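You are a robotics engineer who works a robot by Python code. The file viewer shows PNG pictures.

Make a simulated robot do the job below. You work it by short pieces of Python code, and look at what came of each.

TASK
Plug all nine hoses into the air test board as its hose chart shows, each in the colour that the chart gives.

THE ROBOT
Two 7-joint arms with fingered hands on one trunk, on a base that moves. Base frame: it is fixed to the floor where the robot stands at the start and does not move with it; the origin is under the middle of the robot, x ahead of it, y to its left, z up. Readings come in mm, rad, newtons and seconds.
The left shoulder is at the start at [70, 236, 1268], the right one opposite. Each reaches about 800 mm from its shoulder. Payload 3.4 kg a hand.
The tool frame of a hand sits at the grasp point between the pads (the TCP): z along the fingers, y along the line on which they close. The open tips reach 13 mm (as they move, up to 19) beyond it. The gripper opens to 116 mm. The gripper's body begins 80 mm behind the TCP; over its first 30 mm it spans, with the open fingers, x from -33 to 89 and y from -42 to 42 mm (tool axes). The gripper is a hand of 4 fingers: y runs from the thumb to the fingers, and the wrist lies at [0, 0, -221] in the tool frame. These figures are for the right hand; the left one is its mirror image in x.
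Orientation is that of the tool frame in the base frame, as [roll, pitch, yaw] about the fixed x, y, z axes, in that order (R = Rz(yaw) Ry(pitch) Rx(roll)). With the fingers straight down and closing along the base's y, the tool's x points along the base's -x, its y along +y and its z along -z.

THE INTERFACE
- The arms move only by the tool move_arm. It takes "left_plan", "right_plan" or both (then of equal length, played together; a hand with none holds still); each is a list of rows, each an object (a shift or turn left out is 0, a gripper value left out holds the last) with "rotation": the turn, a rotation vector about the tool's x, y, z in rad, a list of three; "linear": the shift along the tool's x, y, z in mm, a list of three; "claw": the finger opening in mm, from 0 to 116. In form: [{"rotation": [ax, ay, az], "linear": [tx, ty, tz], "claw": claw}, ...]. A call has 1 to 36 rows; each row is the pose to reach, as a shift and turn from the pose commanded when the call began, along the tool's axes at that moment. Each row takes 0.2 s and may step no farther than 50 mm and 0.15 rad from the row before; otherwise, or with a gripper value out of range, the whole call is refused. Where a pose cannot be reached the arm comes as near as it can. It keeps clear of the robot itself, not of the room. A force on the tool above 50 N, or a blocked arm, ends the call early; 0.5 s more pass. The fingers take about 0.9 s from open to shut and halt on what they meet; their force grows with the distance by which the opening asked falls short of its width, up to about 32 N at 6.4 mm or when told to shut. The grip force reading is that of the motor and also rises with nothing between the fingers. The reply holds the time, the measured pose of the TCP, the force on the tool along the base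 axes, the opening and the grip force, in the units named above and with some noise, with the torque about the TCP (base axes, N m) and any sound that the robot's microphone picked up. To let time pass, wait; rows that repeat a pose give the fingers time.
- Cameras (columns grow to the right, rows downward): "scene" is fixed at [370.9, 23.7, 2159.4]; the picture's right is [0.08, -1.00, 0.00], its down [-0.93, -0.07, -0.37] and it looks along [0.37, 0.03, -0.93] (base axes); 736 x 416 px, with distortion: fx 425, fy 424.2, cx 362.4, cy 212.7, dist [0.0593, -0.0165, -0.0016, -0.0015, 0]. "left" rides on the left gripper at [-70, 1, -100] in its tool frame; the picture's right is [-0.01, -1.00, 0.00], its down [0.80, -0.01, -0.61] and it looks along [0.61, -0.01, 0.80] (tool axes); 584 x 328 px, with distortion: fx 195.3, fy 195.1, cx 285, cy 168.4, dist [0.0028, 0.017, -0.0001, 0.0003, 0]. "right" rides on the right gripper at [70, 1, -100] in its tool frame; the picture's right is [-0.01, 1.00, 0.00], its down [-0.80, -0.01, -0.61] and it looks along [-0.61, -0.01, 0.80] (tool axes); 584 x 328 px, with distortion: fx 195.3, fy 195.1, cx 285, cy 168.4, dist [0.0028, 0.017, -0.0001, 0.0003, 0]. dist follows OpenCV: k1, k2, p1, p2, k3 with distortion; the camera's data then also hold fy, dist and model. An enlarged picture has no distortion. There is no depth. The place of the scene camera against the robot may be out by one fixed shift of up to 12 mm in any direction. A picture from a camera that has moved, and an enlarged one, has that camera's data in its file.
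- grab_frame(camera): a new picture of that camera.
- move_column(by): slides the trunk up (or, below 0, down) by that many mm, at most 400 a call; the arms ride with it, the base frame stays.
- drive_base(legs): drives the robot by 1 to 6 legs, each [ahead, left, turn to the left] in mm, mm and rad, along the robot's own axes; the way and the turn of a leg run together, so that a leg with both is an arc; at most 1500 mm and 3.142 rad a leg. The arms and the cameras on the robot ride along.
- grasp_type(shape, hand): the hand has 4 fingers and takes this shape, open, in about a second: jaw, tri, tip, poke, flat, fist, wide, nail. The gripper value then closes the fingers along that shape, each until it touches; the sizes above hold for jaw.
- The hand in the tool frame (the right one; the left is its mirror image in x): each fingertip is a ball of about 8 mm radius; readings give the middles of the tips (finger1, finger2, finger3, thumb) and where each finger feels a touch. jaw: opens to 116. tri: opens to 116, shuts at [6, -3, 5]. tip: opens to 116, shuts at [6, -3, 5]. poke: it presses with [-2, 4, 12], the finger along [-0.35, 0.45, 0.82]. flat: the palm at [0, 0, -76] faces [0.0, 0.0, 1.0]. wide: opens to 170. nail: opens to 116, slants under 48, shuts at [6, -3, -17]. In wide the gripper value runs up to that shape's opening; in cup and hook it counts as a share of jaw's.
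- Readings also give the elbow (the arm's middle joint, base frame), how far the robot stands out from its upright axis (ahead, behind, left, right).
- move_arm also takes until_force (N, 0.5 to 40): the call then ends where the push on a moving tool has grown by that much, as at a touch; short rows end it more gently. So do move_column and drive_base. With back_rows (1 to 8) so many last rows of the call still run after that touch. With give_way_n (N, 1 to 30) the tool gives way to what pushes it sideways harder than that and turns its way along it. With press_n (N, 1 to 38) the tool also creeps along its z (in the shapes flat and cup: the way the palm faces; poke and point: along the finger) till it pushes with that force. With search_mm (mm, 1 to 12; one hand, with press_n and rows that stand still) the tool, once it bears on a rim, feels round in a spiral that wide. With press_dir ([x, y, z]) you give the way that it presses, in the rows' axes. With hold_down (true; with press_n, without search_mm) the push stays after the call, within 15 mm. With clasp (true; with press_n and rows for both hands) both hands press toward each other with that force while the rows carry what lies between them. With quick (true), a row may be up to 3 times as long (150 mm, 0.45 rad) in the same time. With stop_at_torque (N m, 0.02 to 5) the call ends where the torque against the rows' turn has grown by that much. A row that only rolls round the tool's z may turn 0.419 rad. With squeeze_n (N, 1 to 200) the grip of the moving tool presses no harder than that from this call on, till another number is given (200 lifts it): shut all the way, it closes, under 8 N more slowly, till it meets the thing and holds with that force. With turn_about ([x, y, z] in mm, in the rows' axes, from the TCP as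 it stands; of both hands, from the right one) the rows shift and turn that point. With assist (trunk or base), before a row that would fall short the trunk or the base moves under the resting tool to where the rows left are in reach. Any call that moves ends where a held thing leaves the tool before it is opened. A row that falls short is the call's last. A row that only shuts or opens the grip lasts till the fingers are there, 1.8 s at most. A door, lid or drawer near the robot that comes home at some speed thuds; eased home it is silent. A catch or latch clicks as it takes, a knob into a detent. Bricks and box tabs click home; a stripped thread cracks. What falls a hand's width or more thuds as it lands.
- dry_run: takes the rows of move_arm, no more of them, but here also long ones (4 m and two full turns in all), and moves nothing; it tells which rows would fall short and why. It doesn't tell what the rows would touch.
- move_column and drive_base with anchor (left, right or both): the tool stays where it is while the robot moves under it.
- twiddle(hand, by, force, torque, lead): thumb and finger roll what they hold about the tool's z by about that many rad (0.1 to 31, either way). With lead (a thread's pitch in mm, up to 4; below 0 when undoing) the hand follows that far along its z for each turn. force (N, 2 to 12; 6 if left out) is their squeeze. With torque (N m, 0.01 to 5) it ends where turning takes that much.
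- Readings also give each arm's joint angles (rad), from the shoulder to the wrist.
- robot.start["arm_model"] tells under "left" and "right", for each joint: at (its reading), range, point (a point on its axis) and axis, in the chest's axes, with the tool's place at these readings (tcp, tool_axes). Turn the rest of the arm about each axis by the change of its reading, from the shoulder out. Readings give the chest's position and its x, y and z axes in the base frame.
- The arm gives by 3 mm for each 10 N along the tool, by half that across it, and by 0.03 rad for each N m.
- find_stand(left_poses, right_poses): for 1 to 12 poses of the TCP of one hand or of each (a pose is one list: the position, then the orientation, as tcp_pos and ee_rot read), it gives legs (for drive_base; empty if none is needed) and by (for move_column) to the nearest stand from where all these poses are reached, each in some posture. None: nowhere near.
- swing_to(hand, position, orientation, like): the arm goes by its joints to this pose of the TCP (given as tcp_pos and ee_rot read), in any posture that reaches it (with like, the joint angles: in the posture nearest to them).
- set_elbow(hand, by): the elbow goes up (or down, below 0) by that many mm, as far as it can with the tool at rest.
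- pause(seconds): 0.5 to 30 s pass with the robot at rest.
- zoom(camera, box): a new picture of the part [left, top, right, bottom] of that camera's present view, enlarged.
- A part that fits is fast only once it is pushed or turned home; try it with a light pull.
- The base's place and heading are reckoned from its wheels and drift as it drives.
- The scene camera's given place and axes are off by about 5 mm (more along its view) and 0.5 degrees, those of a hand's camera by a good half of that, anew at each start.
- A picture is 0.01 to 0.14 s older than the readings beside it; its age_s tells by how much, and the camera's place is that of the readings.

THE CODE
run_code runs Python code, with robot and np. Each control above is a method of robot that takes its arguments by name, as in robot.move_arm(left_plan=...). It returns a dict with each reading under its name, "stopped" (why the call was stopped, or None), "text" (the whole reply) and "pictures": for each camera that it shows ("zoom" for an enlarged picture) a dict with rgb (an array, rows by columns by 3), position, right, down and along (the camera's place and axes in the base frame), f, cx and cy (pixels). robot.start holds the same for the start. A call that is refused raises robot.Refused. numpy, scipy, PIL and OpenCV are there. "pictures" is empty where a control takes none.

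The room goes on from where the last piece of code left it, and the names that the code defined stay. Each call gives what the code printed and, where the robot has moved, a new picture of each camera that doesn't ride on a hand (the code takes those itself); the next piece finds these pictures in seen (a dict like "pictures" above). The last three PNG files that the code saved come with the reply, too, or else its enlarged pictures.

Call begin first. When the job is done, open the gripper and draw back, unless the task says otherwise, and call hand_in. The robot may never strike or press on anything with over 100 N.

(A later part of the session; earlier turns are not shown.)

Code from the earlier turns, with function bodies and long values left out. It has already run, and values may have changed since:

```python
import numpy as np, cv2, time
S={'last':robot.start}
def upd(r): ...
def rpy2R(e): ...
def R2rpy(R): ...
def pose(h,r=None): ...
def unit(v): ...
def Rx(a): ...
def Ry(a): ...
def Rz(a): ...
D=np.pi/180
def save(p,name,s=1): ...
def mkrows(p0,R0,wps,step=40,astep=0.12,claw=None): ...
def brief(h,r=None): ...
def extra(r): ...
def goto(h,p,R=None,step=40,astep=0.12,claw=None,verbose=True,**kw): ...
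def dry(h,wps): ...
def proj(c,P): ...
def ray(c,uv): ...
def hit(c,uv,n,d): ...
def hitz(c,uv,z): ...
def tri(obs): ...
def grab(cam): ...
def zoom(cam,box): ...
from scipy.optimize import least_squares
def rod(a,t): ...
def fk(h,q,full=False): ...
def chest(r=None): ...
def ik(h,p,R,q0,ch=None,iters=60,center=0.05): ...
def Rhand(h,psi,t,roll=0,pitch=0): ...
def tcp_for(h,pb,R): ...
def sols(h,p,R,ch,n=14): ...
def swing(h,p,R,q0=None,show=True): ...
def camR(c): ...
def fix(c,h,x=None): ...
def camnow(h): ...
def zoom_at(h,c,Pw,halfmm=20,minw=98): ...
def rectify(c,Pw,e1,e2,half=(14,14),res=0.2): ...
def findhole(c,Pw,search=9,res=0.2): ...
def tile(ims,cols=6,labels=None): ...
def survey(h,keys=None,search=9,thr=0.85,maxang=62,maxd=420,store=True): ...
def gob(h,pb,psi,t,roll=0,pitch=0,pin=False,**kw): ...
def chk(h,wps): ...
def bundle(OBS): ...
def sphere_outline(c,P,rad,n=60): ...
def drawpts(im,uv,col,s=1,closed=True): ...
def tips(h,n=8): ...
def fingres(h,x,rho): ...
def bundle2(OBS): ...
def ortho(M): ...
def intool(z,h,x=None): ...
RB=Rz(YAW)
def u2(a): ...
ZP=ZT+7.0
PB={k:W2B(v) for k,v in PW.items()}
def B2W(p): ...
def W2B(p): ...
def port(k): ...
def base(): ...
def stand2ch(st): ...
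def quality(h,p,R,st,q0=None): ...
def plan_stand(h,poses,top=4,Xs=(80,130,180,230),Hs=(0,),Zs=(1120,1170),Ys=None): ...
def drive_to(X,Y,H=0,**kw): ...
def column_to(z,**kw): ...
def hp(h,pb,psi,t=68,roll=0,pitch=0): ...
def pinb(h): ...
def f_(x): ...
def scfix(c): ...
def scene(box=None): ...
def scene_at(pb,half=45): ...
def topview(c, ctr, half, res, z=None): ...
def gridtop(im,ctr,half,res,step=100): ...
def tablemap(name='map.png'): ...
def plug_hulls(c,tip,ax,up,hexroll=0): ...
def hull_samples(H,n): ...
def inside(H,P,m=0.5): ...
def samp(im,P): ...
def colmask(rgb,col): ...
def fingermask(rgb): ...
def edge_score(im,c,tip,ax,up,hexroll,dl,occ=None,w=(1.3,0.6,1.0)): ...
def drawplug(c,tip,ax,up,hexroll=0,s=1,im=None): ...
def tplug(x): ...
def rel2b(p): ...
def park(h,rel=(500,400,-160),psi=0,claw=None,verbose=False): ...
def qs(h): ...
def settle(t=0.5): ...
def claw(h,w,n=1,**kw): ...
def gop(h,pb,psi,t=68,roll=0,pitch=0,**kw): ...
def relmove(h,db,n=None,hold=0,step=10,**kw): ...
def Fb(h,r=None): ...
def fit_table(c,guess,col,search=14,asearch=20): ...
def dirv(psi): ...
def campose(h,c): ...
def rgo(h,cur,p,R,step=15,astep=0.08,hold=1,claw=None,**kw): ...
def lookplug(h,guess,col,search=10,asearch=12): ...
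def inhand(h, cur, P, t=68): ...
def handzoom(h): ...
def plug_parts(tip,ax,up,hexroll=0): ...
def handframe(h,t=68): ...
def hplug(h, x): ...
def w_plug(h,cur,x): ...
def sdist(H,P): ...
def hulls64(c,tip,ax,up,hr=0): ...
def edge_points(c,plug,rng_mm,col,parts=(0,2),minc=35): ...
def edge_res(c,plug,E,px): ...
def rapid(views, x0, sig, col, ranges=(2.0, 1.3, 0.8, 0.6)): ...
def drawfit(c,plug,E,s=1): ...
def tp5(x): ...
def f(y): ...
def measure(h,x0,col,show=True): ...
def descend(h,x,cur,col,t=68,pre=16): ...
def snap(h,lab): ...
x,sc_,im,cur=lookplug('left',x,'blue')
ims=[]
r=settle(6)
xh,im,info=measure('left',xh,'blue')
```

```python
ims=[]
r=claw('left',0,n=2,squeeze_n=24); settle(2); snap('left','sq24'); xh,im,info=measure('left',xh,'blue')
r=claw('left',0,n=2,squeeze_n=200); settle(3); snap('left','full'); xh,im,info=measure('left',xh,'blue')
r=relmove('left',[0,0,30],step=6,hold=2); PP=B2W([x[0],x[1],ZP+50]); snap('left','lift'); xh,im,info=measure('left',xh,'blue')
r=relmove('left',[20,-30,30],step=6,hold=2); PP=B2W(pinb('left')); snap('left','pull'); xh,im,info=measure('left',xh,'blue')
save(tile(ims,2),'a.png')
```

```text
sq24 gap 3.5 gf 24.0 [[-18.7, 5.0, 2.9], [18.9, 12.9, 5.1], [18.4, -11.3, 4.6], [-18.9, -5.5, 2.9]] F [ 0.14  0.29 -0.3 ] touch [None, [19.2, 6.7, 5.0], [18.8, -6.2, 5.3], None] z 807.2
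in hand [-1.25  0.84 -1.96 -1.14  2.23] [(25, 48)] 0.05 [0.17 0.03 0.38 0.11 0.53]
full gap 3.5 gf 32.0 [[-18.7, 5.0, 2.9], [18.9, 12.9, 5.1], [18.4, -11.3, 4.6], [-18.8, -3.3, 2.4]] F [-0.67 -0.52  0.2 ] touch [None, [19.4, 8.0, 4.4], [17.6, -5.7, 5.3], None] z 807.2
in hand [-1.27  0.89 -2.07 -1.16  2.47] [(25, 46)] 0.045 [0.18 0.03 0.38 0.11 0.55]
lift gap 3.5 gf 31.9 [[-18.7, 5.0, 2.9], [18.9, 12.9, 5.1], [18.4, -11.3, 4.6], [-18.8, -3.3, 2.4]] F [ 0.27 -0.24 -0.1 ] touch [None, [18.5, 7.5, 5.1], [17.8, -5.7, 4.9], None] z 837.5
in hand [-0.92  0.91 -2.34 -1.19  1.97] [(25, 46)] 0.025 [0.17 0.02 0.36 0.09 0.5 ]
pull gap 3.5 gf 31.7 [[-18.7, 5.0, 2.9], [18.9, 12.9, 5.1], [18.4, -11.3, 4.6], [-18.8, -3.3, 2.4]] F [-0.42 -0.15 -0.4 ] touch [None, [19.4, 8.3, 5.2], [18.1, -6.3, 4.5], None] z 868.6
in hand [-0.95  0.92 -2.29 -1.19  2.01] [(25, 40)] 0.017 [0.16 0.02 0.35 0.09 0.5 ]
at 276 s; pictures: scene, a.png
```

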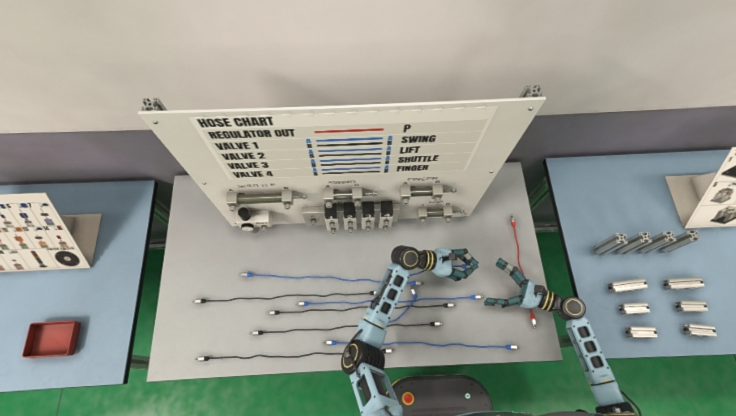

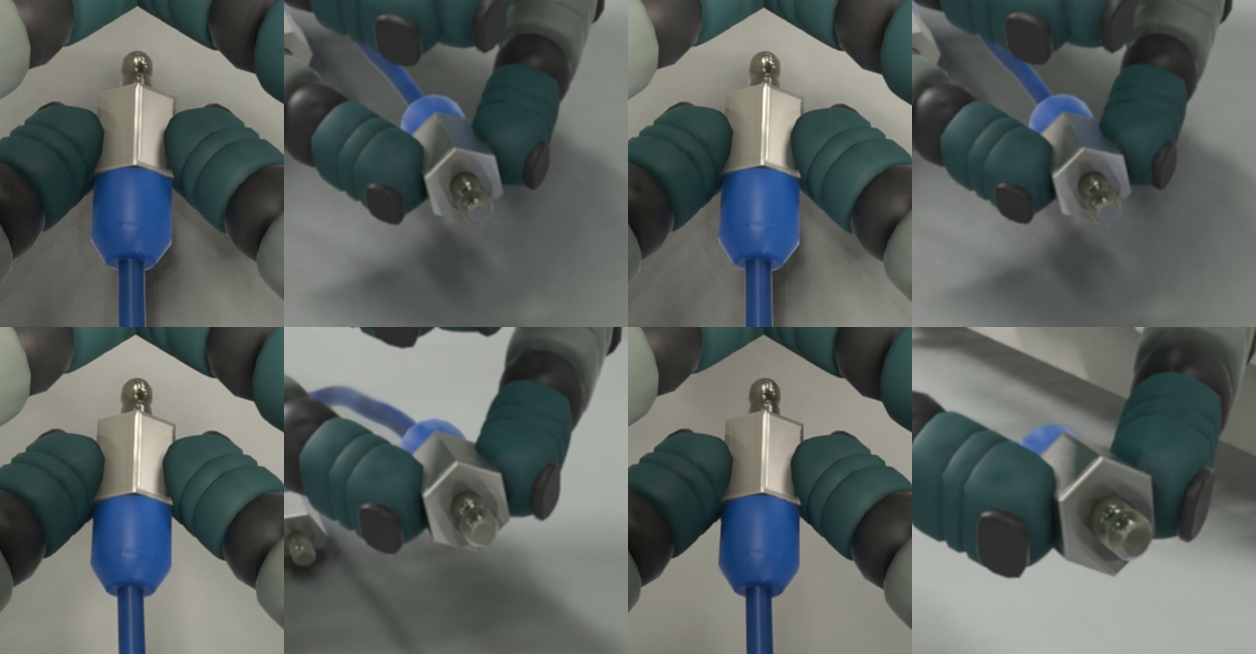

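```python
r=gob('right',(640,-560,950),40,70,verbose=False); park('right',(470,400,-130)); qs('right')
r=gop('left',(720,-380,1060),-70,68,step=20,astep=0.06); qs('left')
column_to(1425); qs('left')
xh,im,info=measure('left',xh,'blue')
drive_to(180,-420)
r=gop('left',(760,-500,1390),-45,68,step=20,astep=0.06); qs('left'); settle(3)
xh,im,info=measure('left',xh,'blue')
cr=camnow('right')
save(tile([im,cr['rgb']],2),'a.png'); tablemap();
```

```text
q [-0.489, 0.784, 0.714, 2.421, 0.857, -1.037, 1.831] elbow [ 177.39 -780.85  961.6 ] pin [ 637.11 -738.66  980.63]
left t 283.1 pos [ 763.6 -291.  1077.3] rpy [-179.7   67.7  117.2] F [-0.9, 0.3, -0.5] gap 3.5 gf 32.2 stop None
   err [ 0.68 -1.2  -2.11] ang 0.4 left_touch: [-, [19.3, 7.5, 5.2], [17.5, -5.7, 5.3], -] | left joints allow a turn about the tool's z of: [4.189, -1.92]
   q [0.922, 0.396, -0.625, 1.756, 1.349, -1.091, 1.243] elbow [467.42 -17.01 993.7 ] pin [ 720.48 -381.19 1057.9 ]
   q [0.923, 0.401, -0.627, 1.759, 1.351, -1.089, 1.244] elbow [ 467.6   -14.72 1289.2 ] pin [ 718.97 -380.53 1352.99]
in hand [-1.04  0.99 -1.78 -1.02  5.16] [(0, 32)] 0.019 [0.24 0.12 1.13 0.56 5.64]
base [ 178.93 -422.26   -0.27 1423.3 ] None left_touch: [-, [18.7, 7.7, 5.0], [18.4, -5.7, 5.2], -]
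left t 294.0 pos [ 817.9 -405.1 1409.7] rpy [179.5  67.8 141.9] F [-0.1, -0.1, -0.9] gap 3.5 gf 31.7 stop None
   err [-0.53 -1.95  0.29] ang 0.4 left_touch: [-, [19.0, 7.9, 4.8], [17.8, -5.8, 5.8], -] | left joints allow a turn about the tool's z of: [6.283, -1.571]
   q [1.052, 0.225, -0.759, 1.798, 0.689, -1.154, 1.899] elbow [ 496.41 -145.82 1308.8 ] pin [ 759.23 -501.79 1390.29]
in hand [-0.74  1.29 -0.98 -0.39 20.27] [(0, 18)] 0.016 [1.37 0.35 3.41 1.28 5.33]
at 300 s; pictures: scene, a.png, map.png
```

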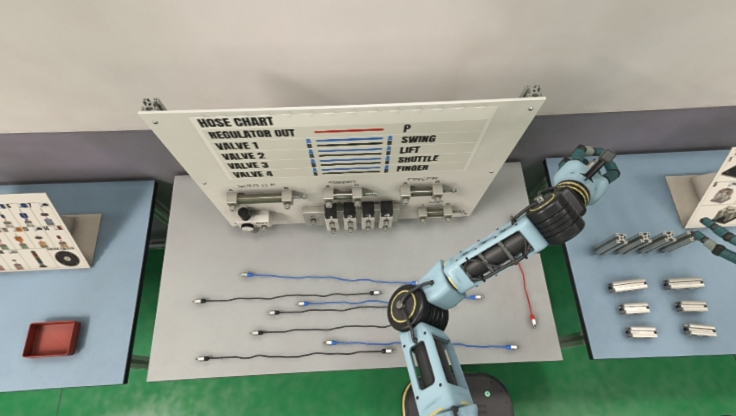

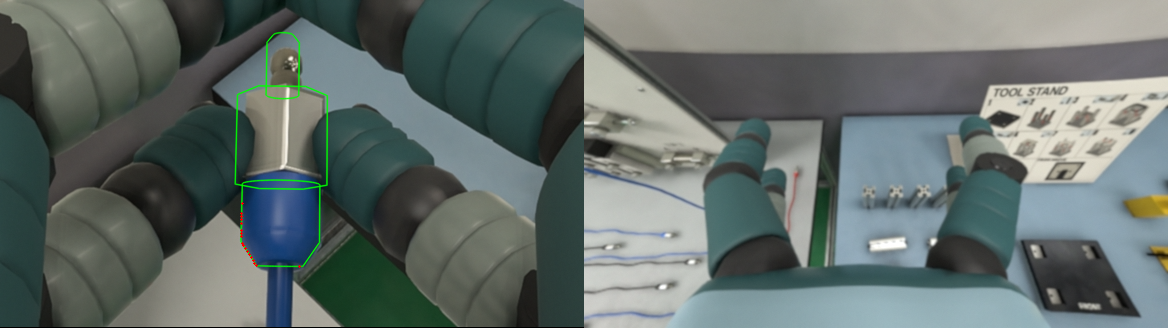

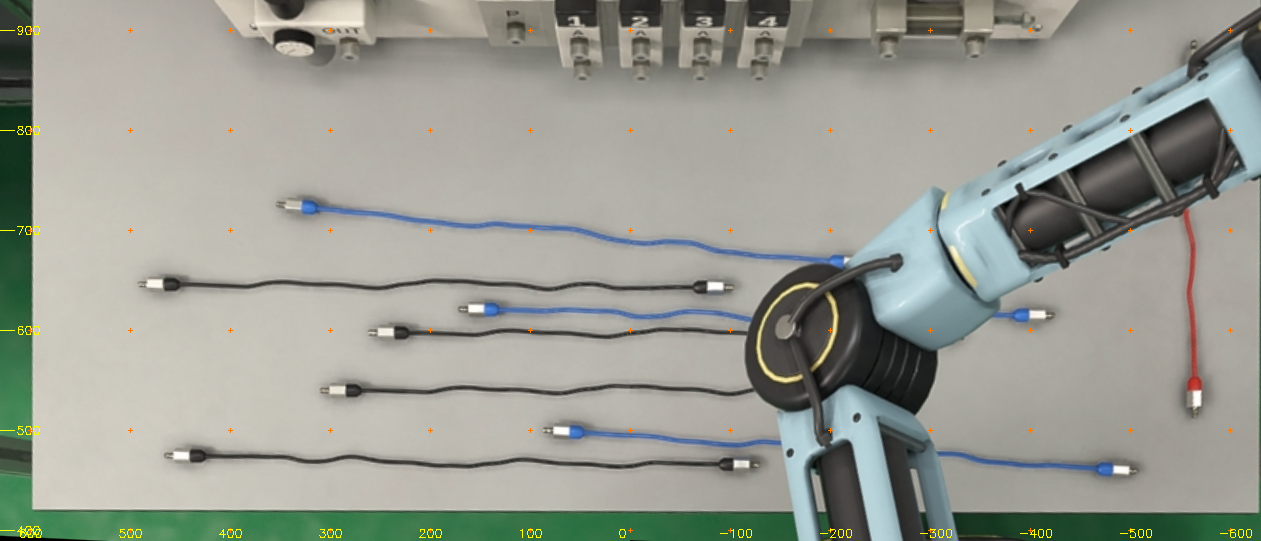

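```python
r=gob('right',(620,-800,1250),50,62); qs('right'); settle()
cr=camnow('right'); save(cr,'a.png',2)
print(W2B(cr['position']))
```

```text
right t 306.2 pos [ 716.  -716.4 1250.8] rpy [-179.8  -62.2   56.8] F [0.5, 0.7, -0.2] gap 116.0 gf 0.1 stop None
   err [1.25 0.21 0.8 ] ang 0.3 left_touch: [-, [18.7, 7.3, 5.0], [18.2, -5.8, 4.7], -] | right joints allow a turn about the tool's z of: [2.618, -3.491]
   q [-0.429, 0.895, 0.702, 1.906, 1.925, -1.264, 0.576] elbow [ 204.37 -882.3  1275.3 ] pin [ 618.27 -803.45 1231.75]
[ 583.79 -845.06 1363.89]
at 308 s; pictures: scene, a.png
```

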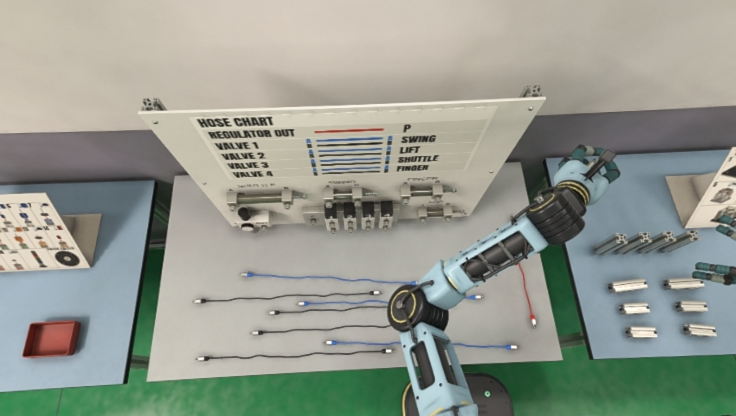

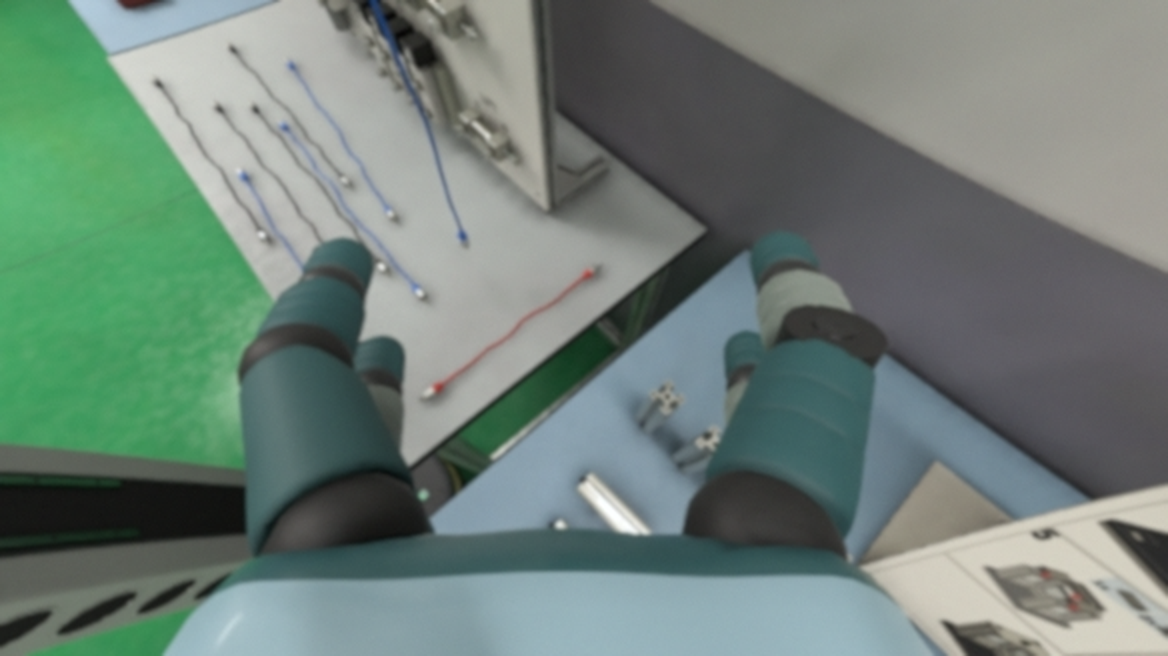

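```python
o,v=ray(cr,(465/2,246/2)); ob=W2B(o); vb=RB.T@v
for zz in (800,820,840,860): print(ob+vb*(zz-ob[2])/vb[2])
r=gop('left',(775,-535,1380),-45,68,step=8,verbose=False); settle(2)
r=relmove('left',[0,0,-55],step=8); settle(1)
a=camnow('right')['rgb']
r=relmove('left',[0,70,-25],step=8); settle(1)
b=camnow('right')['rgb']
r=gop('left',(765,-350,1220),-25,68,step=12,astep=0.05,verbose=False); settle(1)
c=camnow('right')['rgb']
column_to(1180); qs('left')
d=camnow('right')['rgb']
save(tile([a,b,c,d],2),'a.png')
xh,im,info=measure('left',[-1,0.9,-2,-1,2],'blue'); save(im,'b.png')
tablemap();
```

```text
[ 727.95 -389.35  800.  ]
[ 722.83 -405.51  820.  ]
[ 717.72 -421.68  840.  ]
[ 712.61 -437.84  860.  ]
   q [0.485, 0.578, -0.677, 2.039, 0.267, -0.895, 2.112] elbow [384.3  -53.75 983.  ] pin [ 765.01 -350.33  977.78]
in hand [-0.97  0.92 -2.21 -1.02  6.45] [(25, 35)] 0.023 [0.17 0.02 0.35 0.09 0.65]
at 332 s; pictures: scene, a.png, b.png, map.png
```

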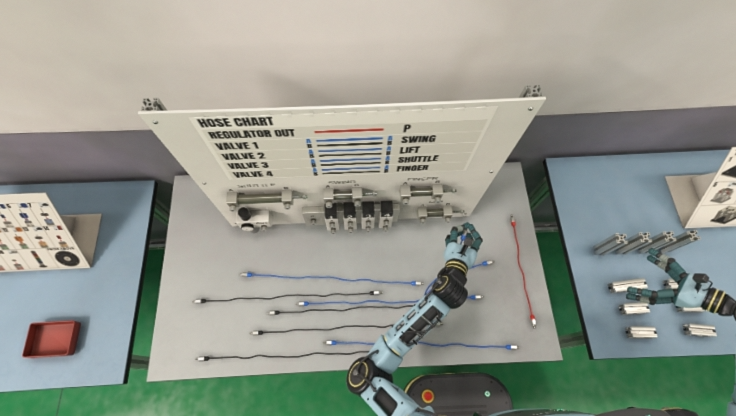

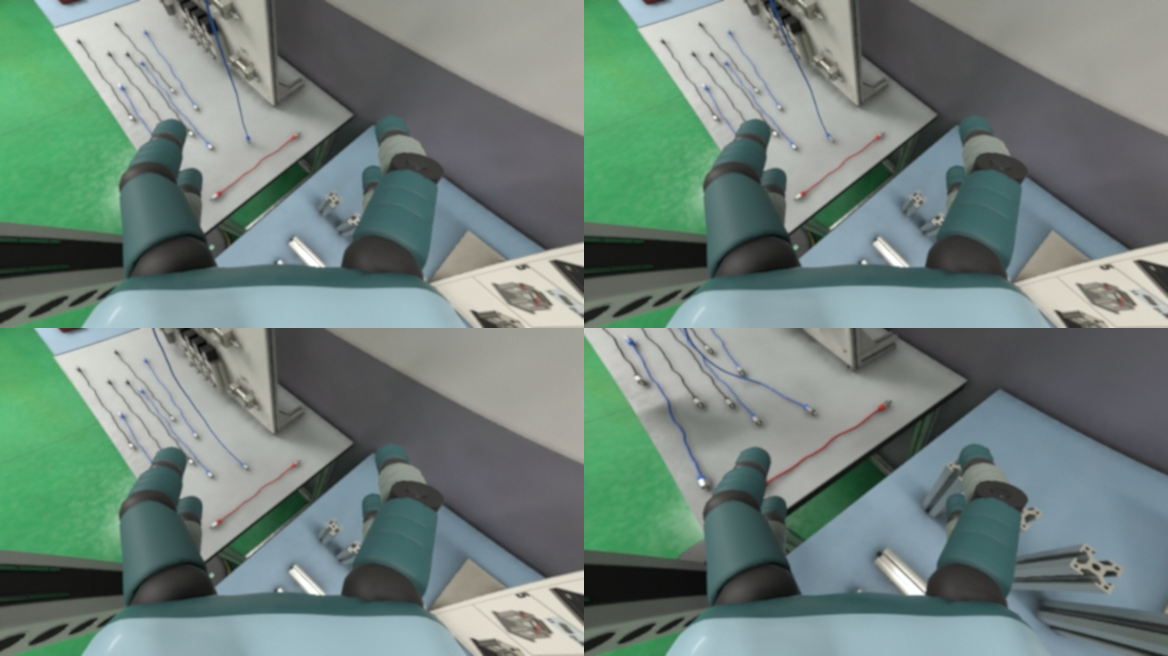

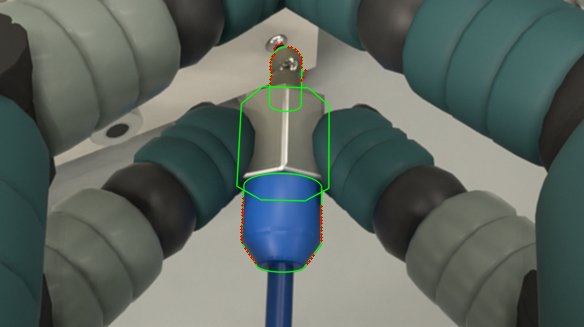

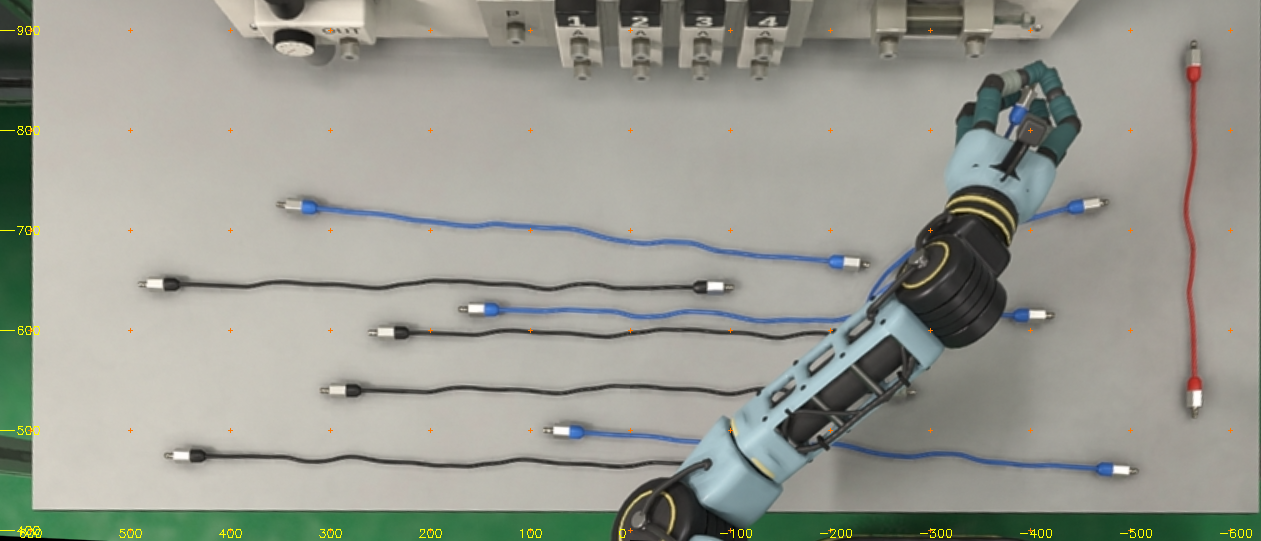

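```python
lib10=r'''
def aim(h,xh,tipb,roll=0,psi=0,pitch=0):
    # hand pose that puts the held plug's tip at tipb, pointing along psi
    Rp=Rz(xh[3]*D)@Ry(-xh[4]*D)
    R=RB@Rz(psi*D)@Ry(-pitch*D)@Rx(roll*D)@Rp.T@handframe(h).T
    tip=hplug(h,np.r_[xh[:5],0])[0]
    return B2W(tipb)-R@tip,R
def holes(h,keys,search=12,thr=0.85,maxang=66):
    c=camnow(h); out={}; ims=[]; labs=[]
    for k in keys:
        P=port(k); v=P-c['position']
        if np.linalg.norm(v)>400 or unit(v)@RB[:,0]<np.cos(maxang*D) or v@c['along']<30: continue
        uv=proj(c,P)[0]
        if not(12<uv[0]<572 and 6<uv[1]<255): continue
        z=zoom_at(h,c,P,halfmm=18); Q,s,vis=findhole(z,P,search); ims.append(vis); labs.append('%s %.2f'%(k,s))
        if s>thr: out[k]=(z,Q,s)
    return out,ims,labs
def reloc(found,zsig=1.0):
    if not found: print('reloc: nothing seen'); return
    def f(d):
        out=[]
        for k,(z,Q,s) in found.items():
            o=z['position']; v=unit(Q-o); w=port(k)+RB@d-o; out+=list((w-v*(w@v))/0.25)
        return np.r_[out,d[0]/12,d[1]/12,(d[2]+S['org'][2])/zsig]
    s=least_squares(f,np.zeros(3)); S['org']=S['org']+RB@s.x
    print('reloc',list(found),s.x,'rms %.2f'%(np.sqrt(np.mean(s.fun[:-3]**2))*0.25),'org',S['org'])
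'''
open('lib10.py','w').write(lib10); exec(lib10)
r=gob('right',(600,-620,1020),55,66,verbose=False,claw=70)
r=goto('left',*aim('left',xh,PB['LiA']+[-75,0,5]),step=15,astep=0.06); qs('left'); settle()
fd,ims,labs=holes('left',['LiA','LiB','4A','4B','3A'],search=14); reloc(fd)
r=gob('right',(750,-440,910),70,80); qs('right'); settle()
cr=camnow('right'); cl=camnow('left')
xh,im,info=measure('left',xh,'blue')
save(tile(ims,6,labs),'a.png'); save(tile([cl['rgb'],cr['rgb'],im],2),'b.png')
```

```text
left t 336.5 pos [ 770.7 -146.5  915.1] rpy [ 180.    61.8 -171.6] F [-0.1, -0.1, -0.3] gap 3.5 gf 31.9 stop None
   err [ 0.21 -0.05  0.31] ang 0.4 left_touch: [-, [18.7, 8.4, 5.0], [19.8, -6.0, 5.4], -] | left joints allow a turn about the tool's z of: [6.283, -1.396]
   q [0.197, 0.559, -0.562, 2.073, -0.161, -1.098, 2.421] elbow [320.51 -56.94 949.8 ] pin [ 741.71 -241.39  896.09]
reloc ['LiA', 'LiB', '4A', '4B', '3A'] [-0.18 -6.54  1.32] rms 0.26 org [ 0.63 -6.51  1.32]
right t 339.2 pos [ 799.6 -349.5  911.9] rpy [-179.5  -80.3   76.9] F [0.5, -0.3, 0.7] gap 70.1 gf 0.1 stop None
   err [0.03 0.24 0.58] ang 0.4 left_touch: [-, [18.9, 7.9, 4.8], [18.7, -6.4, 4.1], -] | right joints allow a turn about the tool's z of: [3.142, -3.142]
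   q [0.421, 0.34, -0.431, 1.386, 1.759, -0.927, 0.232] elbow [ 380.46 -735.67  951.78] pin [ 750.55 -438.33  891.04]
in hand [-0.85  0.92 -2.46 -0.99  6.57] [(28, 42)] 0.02 [0.16 0.02 0.35 0.07 0.59]
at 340 s; pictures: scene, a.png, b.png
```

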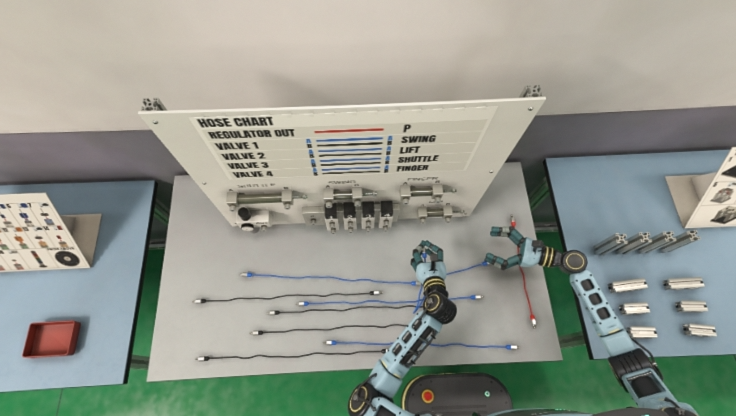

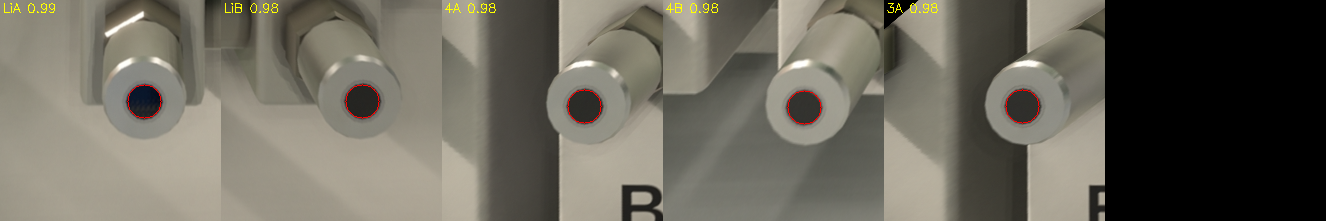

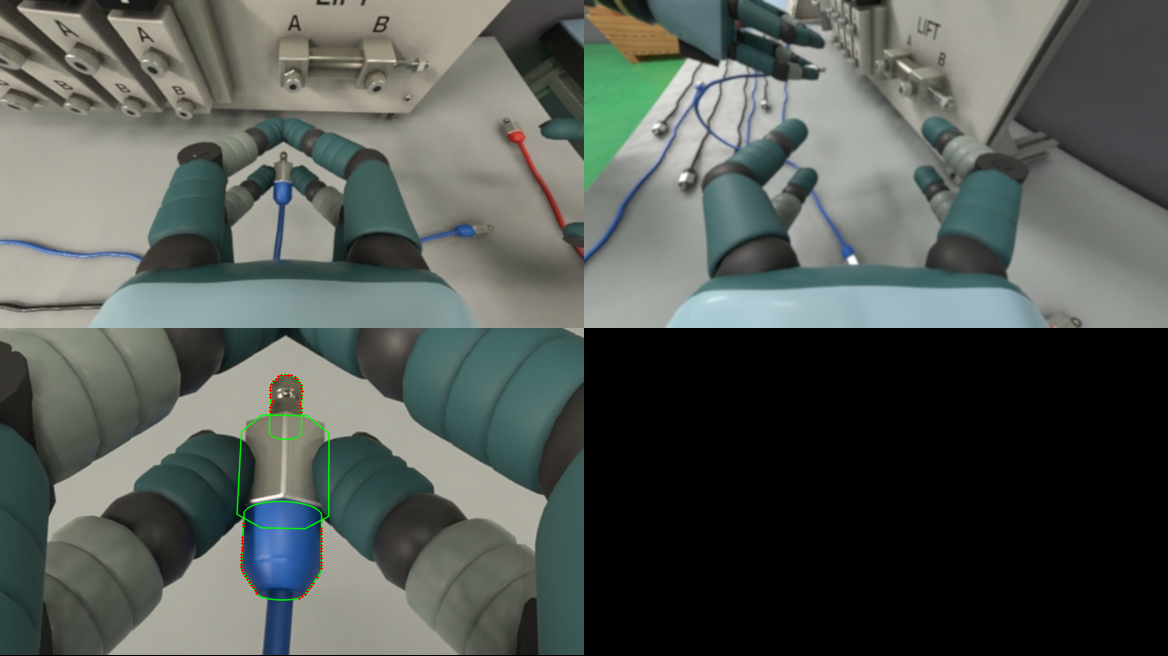

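```python
cur=campose('left',list(fd.values())[0][0])
r=rgo('left',cur,*aim('left',xh,PB['LiA']+[-7,0,0]),step=8,hold=2); settle()
z=handzoom('left'); zf=fix(z,'left'); cur=campose('left',zf)
pw=w_plug('left',cur,np.r_[xh,30]); print('tip',W2B(pw[0])-PB['LiA'],RB.T@pw[1])
def ringpts(k,rad,dx=0):
    a=np.linspace(0,2*np.pi,40); return np.array([B2W(PB[k]+[dx,rad*np.cos(t),rad*np.sin(t)]) for t in a])
im=drawplug(zf,*pw,s=2)
for rad in (3.5,8.5): drawpts(im,proj(zf,ringpts('LiA',rad)),(255,0,0),2)
cr=camnow('right'); zr=zoom_at('right',cr,B2W(PB['LiA']+[-10,0,8]),halfmm=25); im2=drawplug(zr,*pw,s=2)
for rad in (3.5,8.5): drawpts(im2,proj(zr,ringpts('LiA',rad)),(255,0,0),2)
save(np.vstack([im,im2]),'a.png')
```

```text
tip [-8.11 -0.56 -1.12] [ 1.    0.01 -0.  ]
at 343 s; pictures: scene, a.png
```

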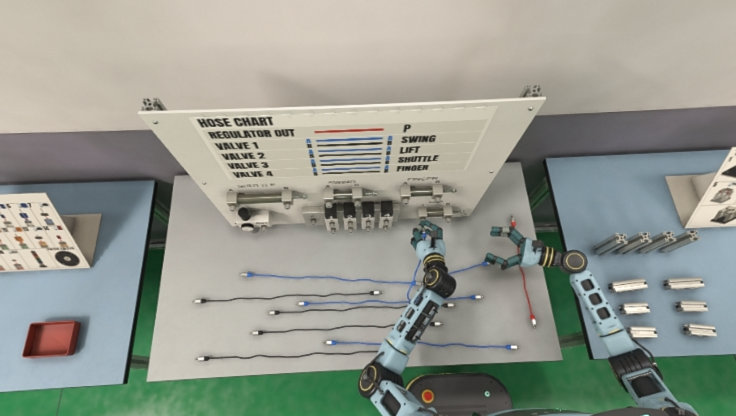

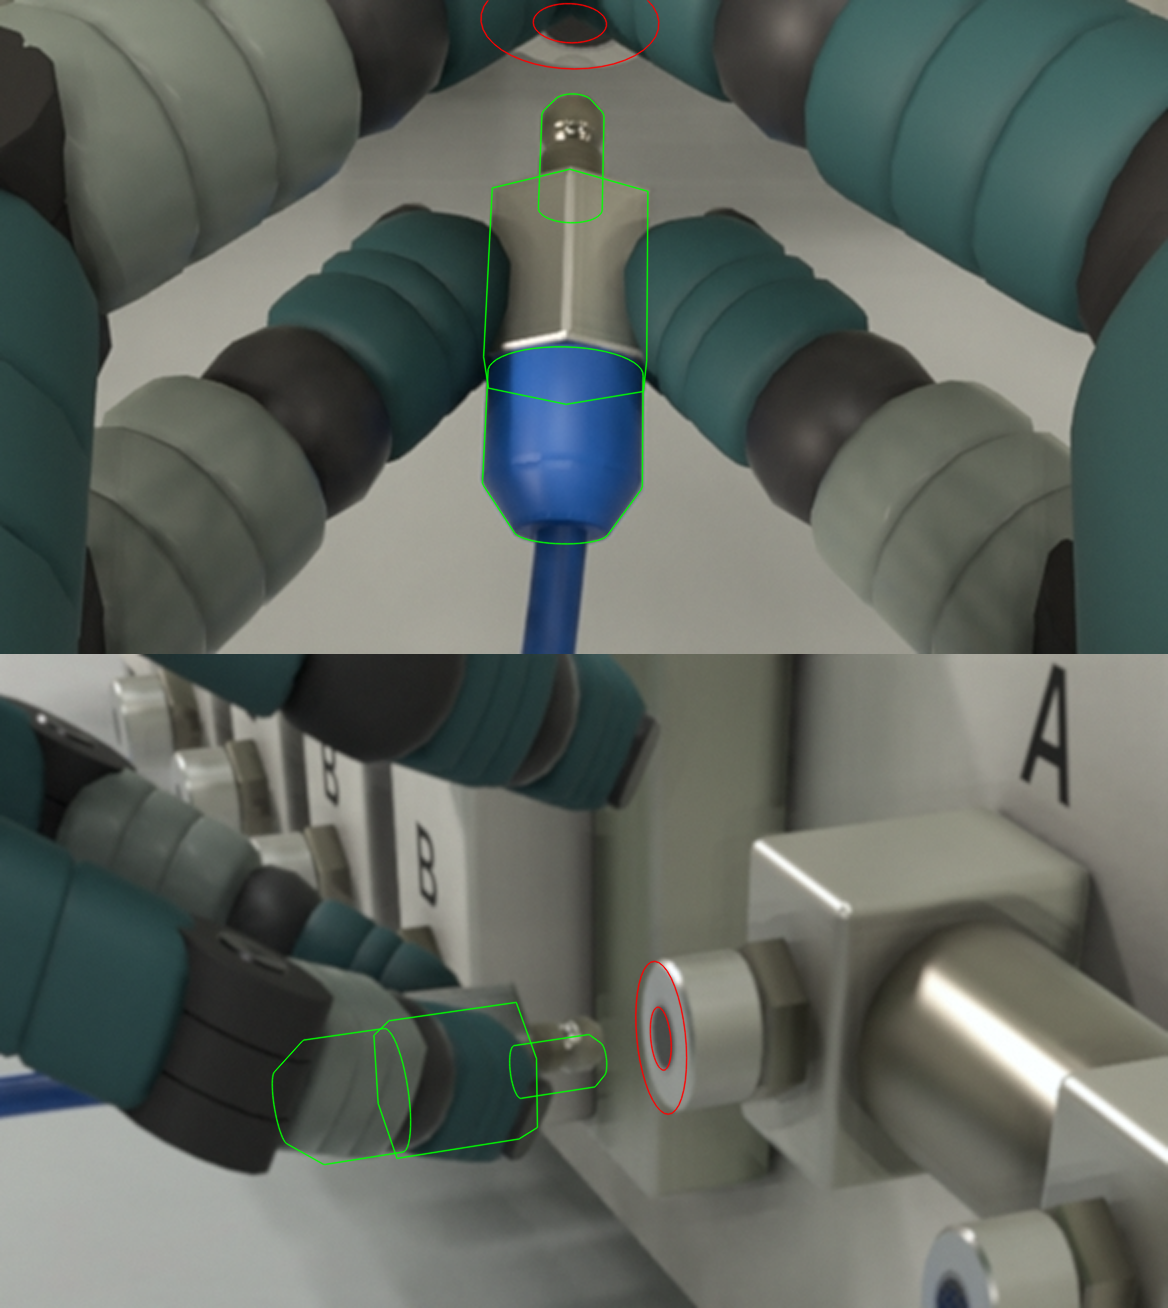

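```python
r=relmove('left',[0,0,-1.2],hold=1); p0=pinb('left')
ims=[]
def snap2(lab):
    r=S['last']; print(lab,'d',pinb('left')-p0,'F',Fb('left'),'gap',r['left_finger_gap'],r.get('left_touch'),r['stopped'],[l for l in r['text'].split('\n') if 'heard' in l])
    a=handzoom('left')['rgb'][:,150:434]; b=zoom_at('right',cr,B2W(PB['LiA']+[-10,0,8]),halfmm=25)['rgb'][:,120:464]
    ims.append(np.hstack([a,b]))
r=relmove('left',[5,0,0],step=1,hold=1,until_force=4); snap2('5')
r=relmove('left',[12,0,0],step=0.6,until_force=5); snap2('a')
save(tile(ims,2),'a.png')
```

```text
5 d [ 4.48 -0.46 -1.1 ] F [ 0.86 -0.41 -0.2 ] gap 3.5 [None, [18.6, 7.5, 5.6], [19.1, -6.2, 5.0], None] None []
a d [15.57 -1.88 -0.4 ] F [-4.66 -1.03 -0.3 ] gap 3.3 [None, [18.9, 8.5, 3.8], [18.4, -5.3, 3.6], None] None []
at 349 s; pictures: scene, a.png
```

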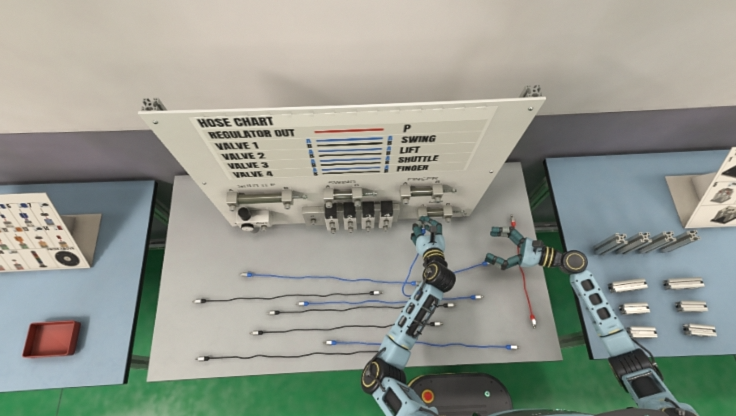

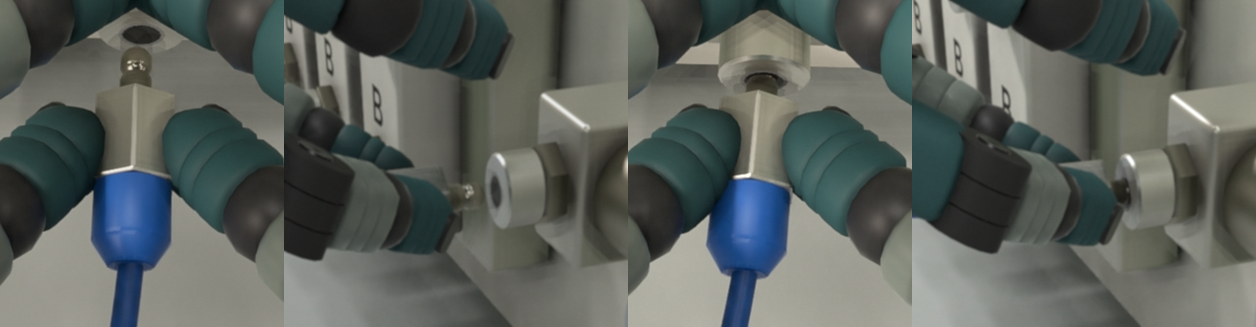

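```python
ims=[]
r=relmove('left',[0,-1.2,0],hold=1); snap2('side')
r=relmove('left',[2.5,0,0],step=0.5,hold=1,until_force=10); snap2('b')
r=relmove('left',[2.5,0,0],step=0.5,hold=1,until_force=8); snap2('c')
print(r['text'])
save(tile(ims,2),'a.png')
```

```text
side d [14.27 -2.31 -0.09] F [-5.69  0.41 -0.4 ] gap 3.7 [None, [19.1, 8.6, 3.6], [18.6, -5.5, 4.4], None] None []
b d [16.04 -0.72  0.92] F [-9.29 -0.14  0.6 ] gap 3.7 [None, [18.8, 9.8, 3.1], [18.7, -4.8, 5.1], None] None []
c d [17.29 -1.59 -0.06] F [-11.94  -0.42   0.3 ] gap 3.7 [None, [19.6, 8.4, 3.8], [19.1, -4.9, 4.3], None] None []
t: 352.6
left_tcp_pos: [855.0, -143.5, 910.3]
left_ee_rot: [3.121, 1.062, -3.012]
left_ft_force: [-11.8, -1.9, 0.3]
left_ft_torque: [-0.05, 0.24, 0.04]
left_finger_gap: 3.7
left_gripper_force: 32.5
left_shape: jaw
left_fingertips: [[-18.7, 5.0, 2.9], [19.5, 9.9, 4.2], [19.0, -9.0, 4.5], [-18.8, -3.3, 2.4]]
left_touch: [-, [19.6, 8.4, 3.8], [19.1, -4.9, 4.3], -]
left_joint angles: [0.45, 0.412, -0.595, 1.707, -0.084, -1.007, 2.328]
left_elbow: [395.6, -44.5, 956.6]
right_tcp_pos: [798.2, -350.1, 912.0]
right_ee_rot: [-3.136, -1.399, 1.346]
right_ft_force: [0.6, 0.5, -0.9]
right_ft_torque: [0.03, 0.0, 0.03]
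right_finger_gap: 70.1
right_gripper_force: 0.1
right_shape: jaw
right_fingertips: [[19.3, 42.8, 5.1], [-19.1, 42.2, 4.5], [-19.3, -42.5, 4.3], [19.0, -42.6, 5.1]]
right_joint angles: [0.422, 0.339, -0.433, 1.381, 1.759, -0.927, 0.232]
right_elbow: [471.4, -685.8, 951.3]
left joints allow a turn about the tool's z of: [6.283, -1.222]
trunk travel left (down, up): [-687.0, 253.0]
robot x, y, heading: [230.0, -396.8, 0.12]
stands out: [674.0, 263.0, 404.0, 386.0]
chest position: [232.2, -397.9, 1180.0]
chest axes: [[0.9925, 0.122, 0.0], [-0.122, 0.9925, 0.0001], [0.0001, -0.0001, 1.0]]
at 353 s; pictures: scene, a.png
```

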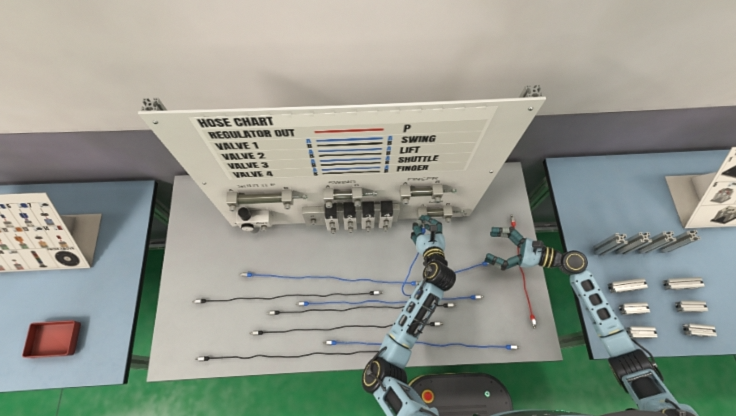

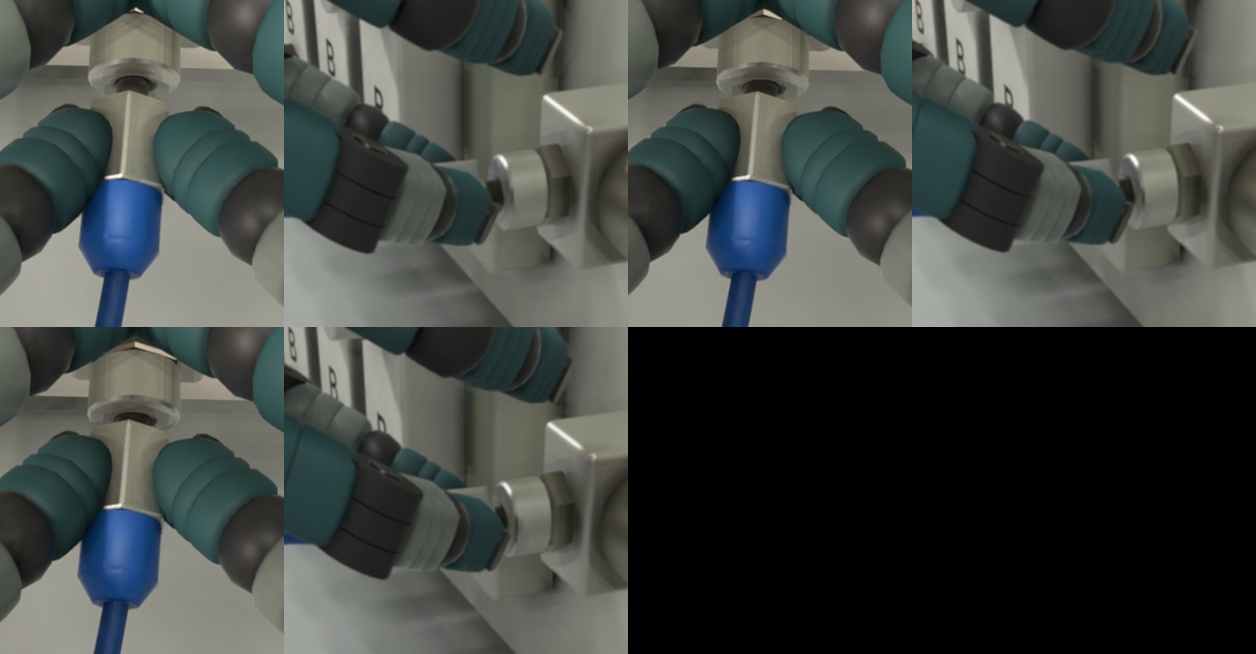

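```python
ims=[]
for k in range(3):
    r=relmove('left',[2,0,0],step=0.5,hold=1,until_force=8); snap2('p%d'%k)
    if 'heard' in r['text'] or Fb('left')[0]<-20: break
save(tile(ims,2),'a.png')
```

```text
p0 d [20.57 -2.1  -1.36] F [-9.46 -0.73 -0.5 ] gap 3.7 [None, [19.7, 8.9, 3.8], [18.5, -5.1, 3.2], None] None ['heard: snap']
at 354 s; pictures: scene, a.png
```

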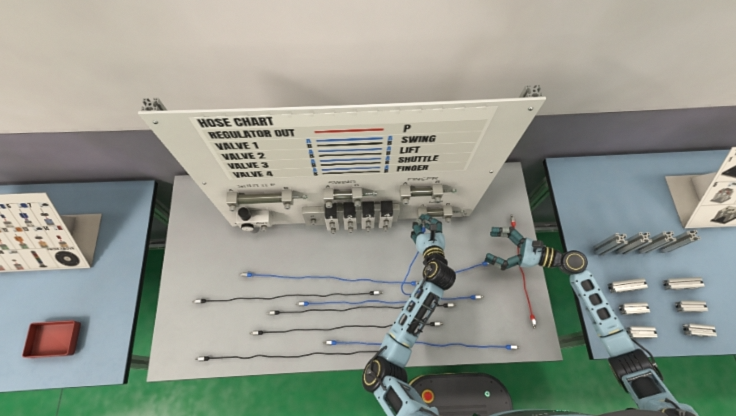

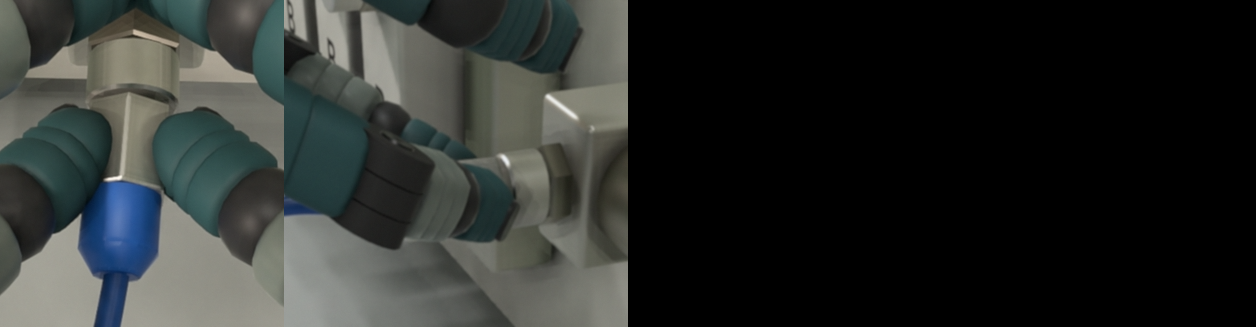

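```python
ims=[]
r=relmove('left',[-2.5,0,0],step=0.5,hold=1); snap2('relax')
r=relmove('left',[-3,0,0],step=0.5,hold=1,until_force=4); snap2('pull')
r=relmove('left',[-0.01,0,0],hold=2); print(Fb('left'),r.get('left_mean force'))
r=claw('left',28); snap2('open')
r=relmove('left',[-25,0,22],step=5,hold=1); snap2('back')
save(tile(ims,2),'a.png')
```

```text
relax d [20.56 -2.   -1.29] F [-5.16 -0.97  0.2 ] gap 3.7 [None, [19.2, 9.1, 4.5], [19.4, -4.9, 4.5], None] None []
pull d [19.88 -1.4  -0.8 ] F [ 0.91 -0.82 -0.3 ] gap 3.7 [None, [19.1, 8.9, 3.8], [18.5, -4.6, 4.7], None] None []
[ 2.72  0.77 -0.1 ] [2.0, -0.29, -0.48]
open d [17.82 -1.75 -1.2 ] F [ 0.12 -0.62  0.1 ] gap 29.4 None None []
back d [-6.77 -1.79 21.8 ] F [-0.43  0.56 -0.1 ] gap 29.3 None None []
at 361 s; pictures: scene, a.png
```

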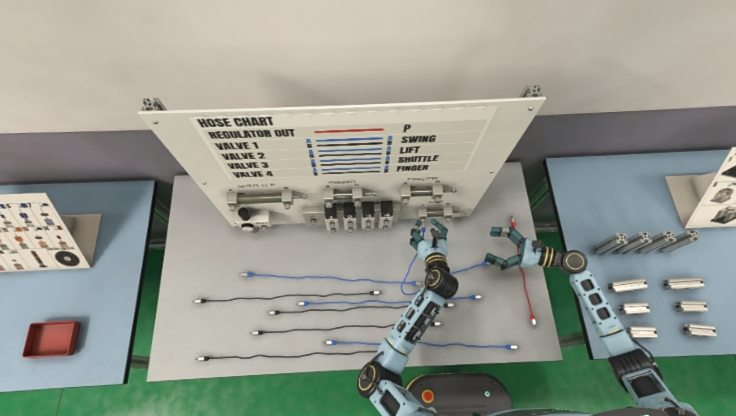

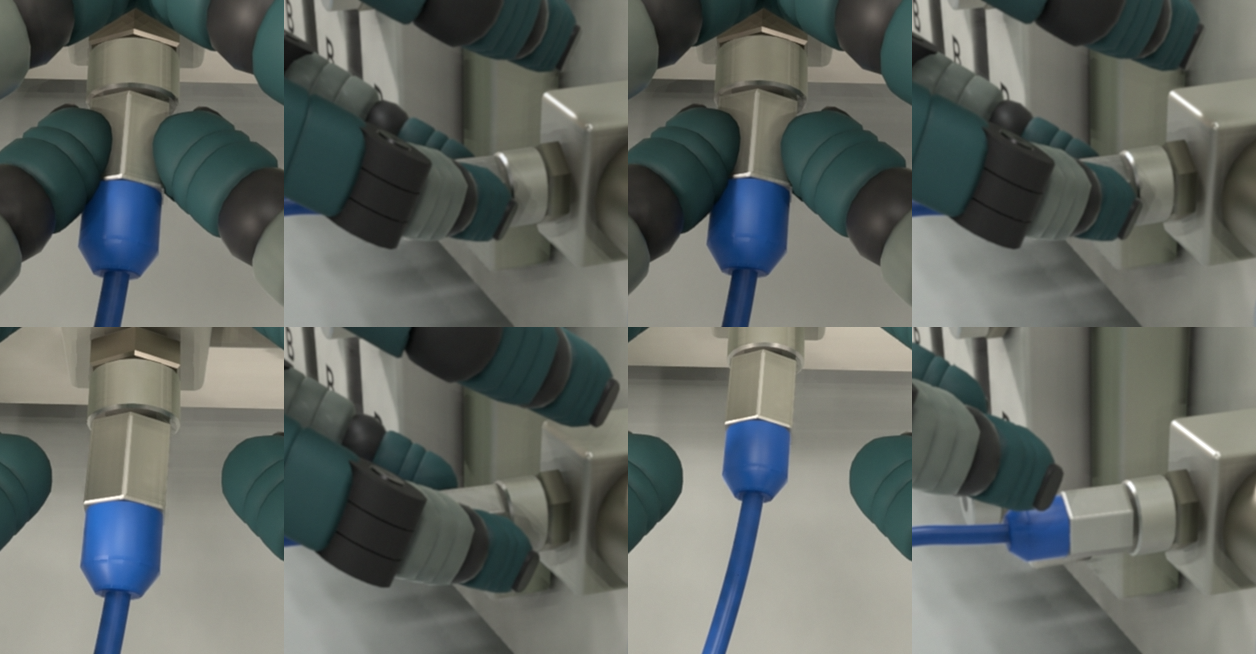

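```python
r=relmove('left',[-40,0,80],step=15); settle()
cr=camnow('right')
park('left',(500,330,-130)); 
cr2=camnow('right')
r=gob('right',(680,-560,1040),40,66,verbose=False)
drive_to(130,-100); park('right')
save(tile([cr['rgb'],cr2['rgb']],2),'a.png'); tablemap();
```

```text
base [ 133.15  -95.2    -0.16 1179.8 ] None
at 372 s; pictures: scene, a.png, map.png
```

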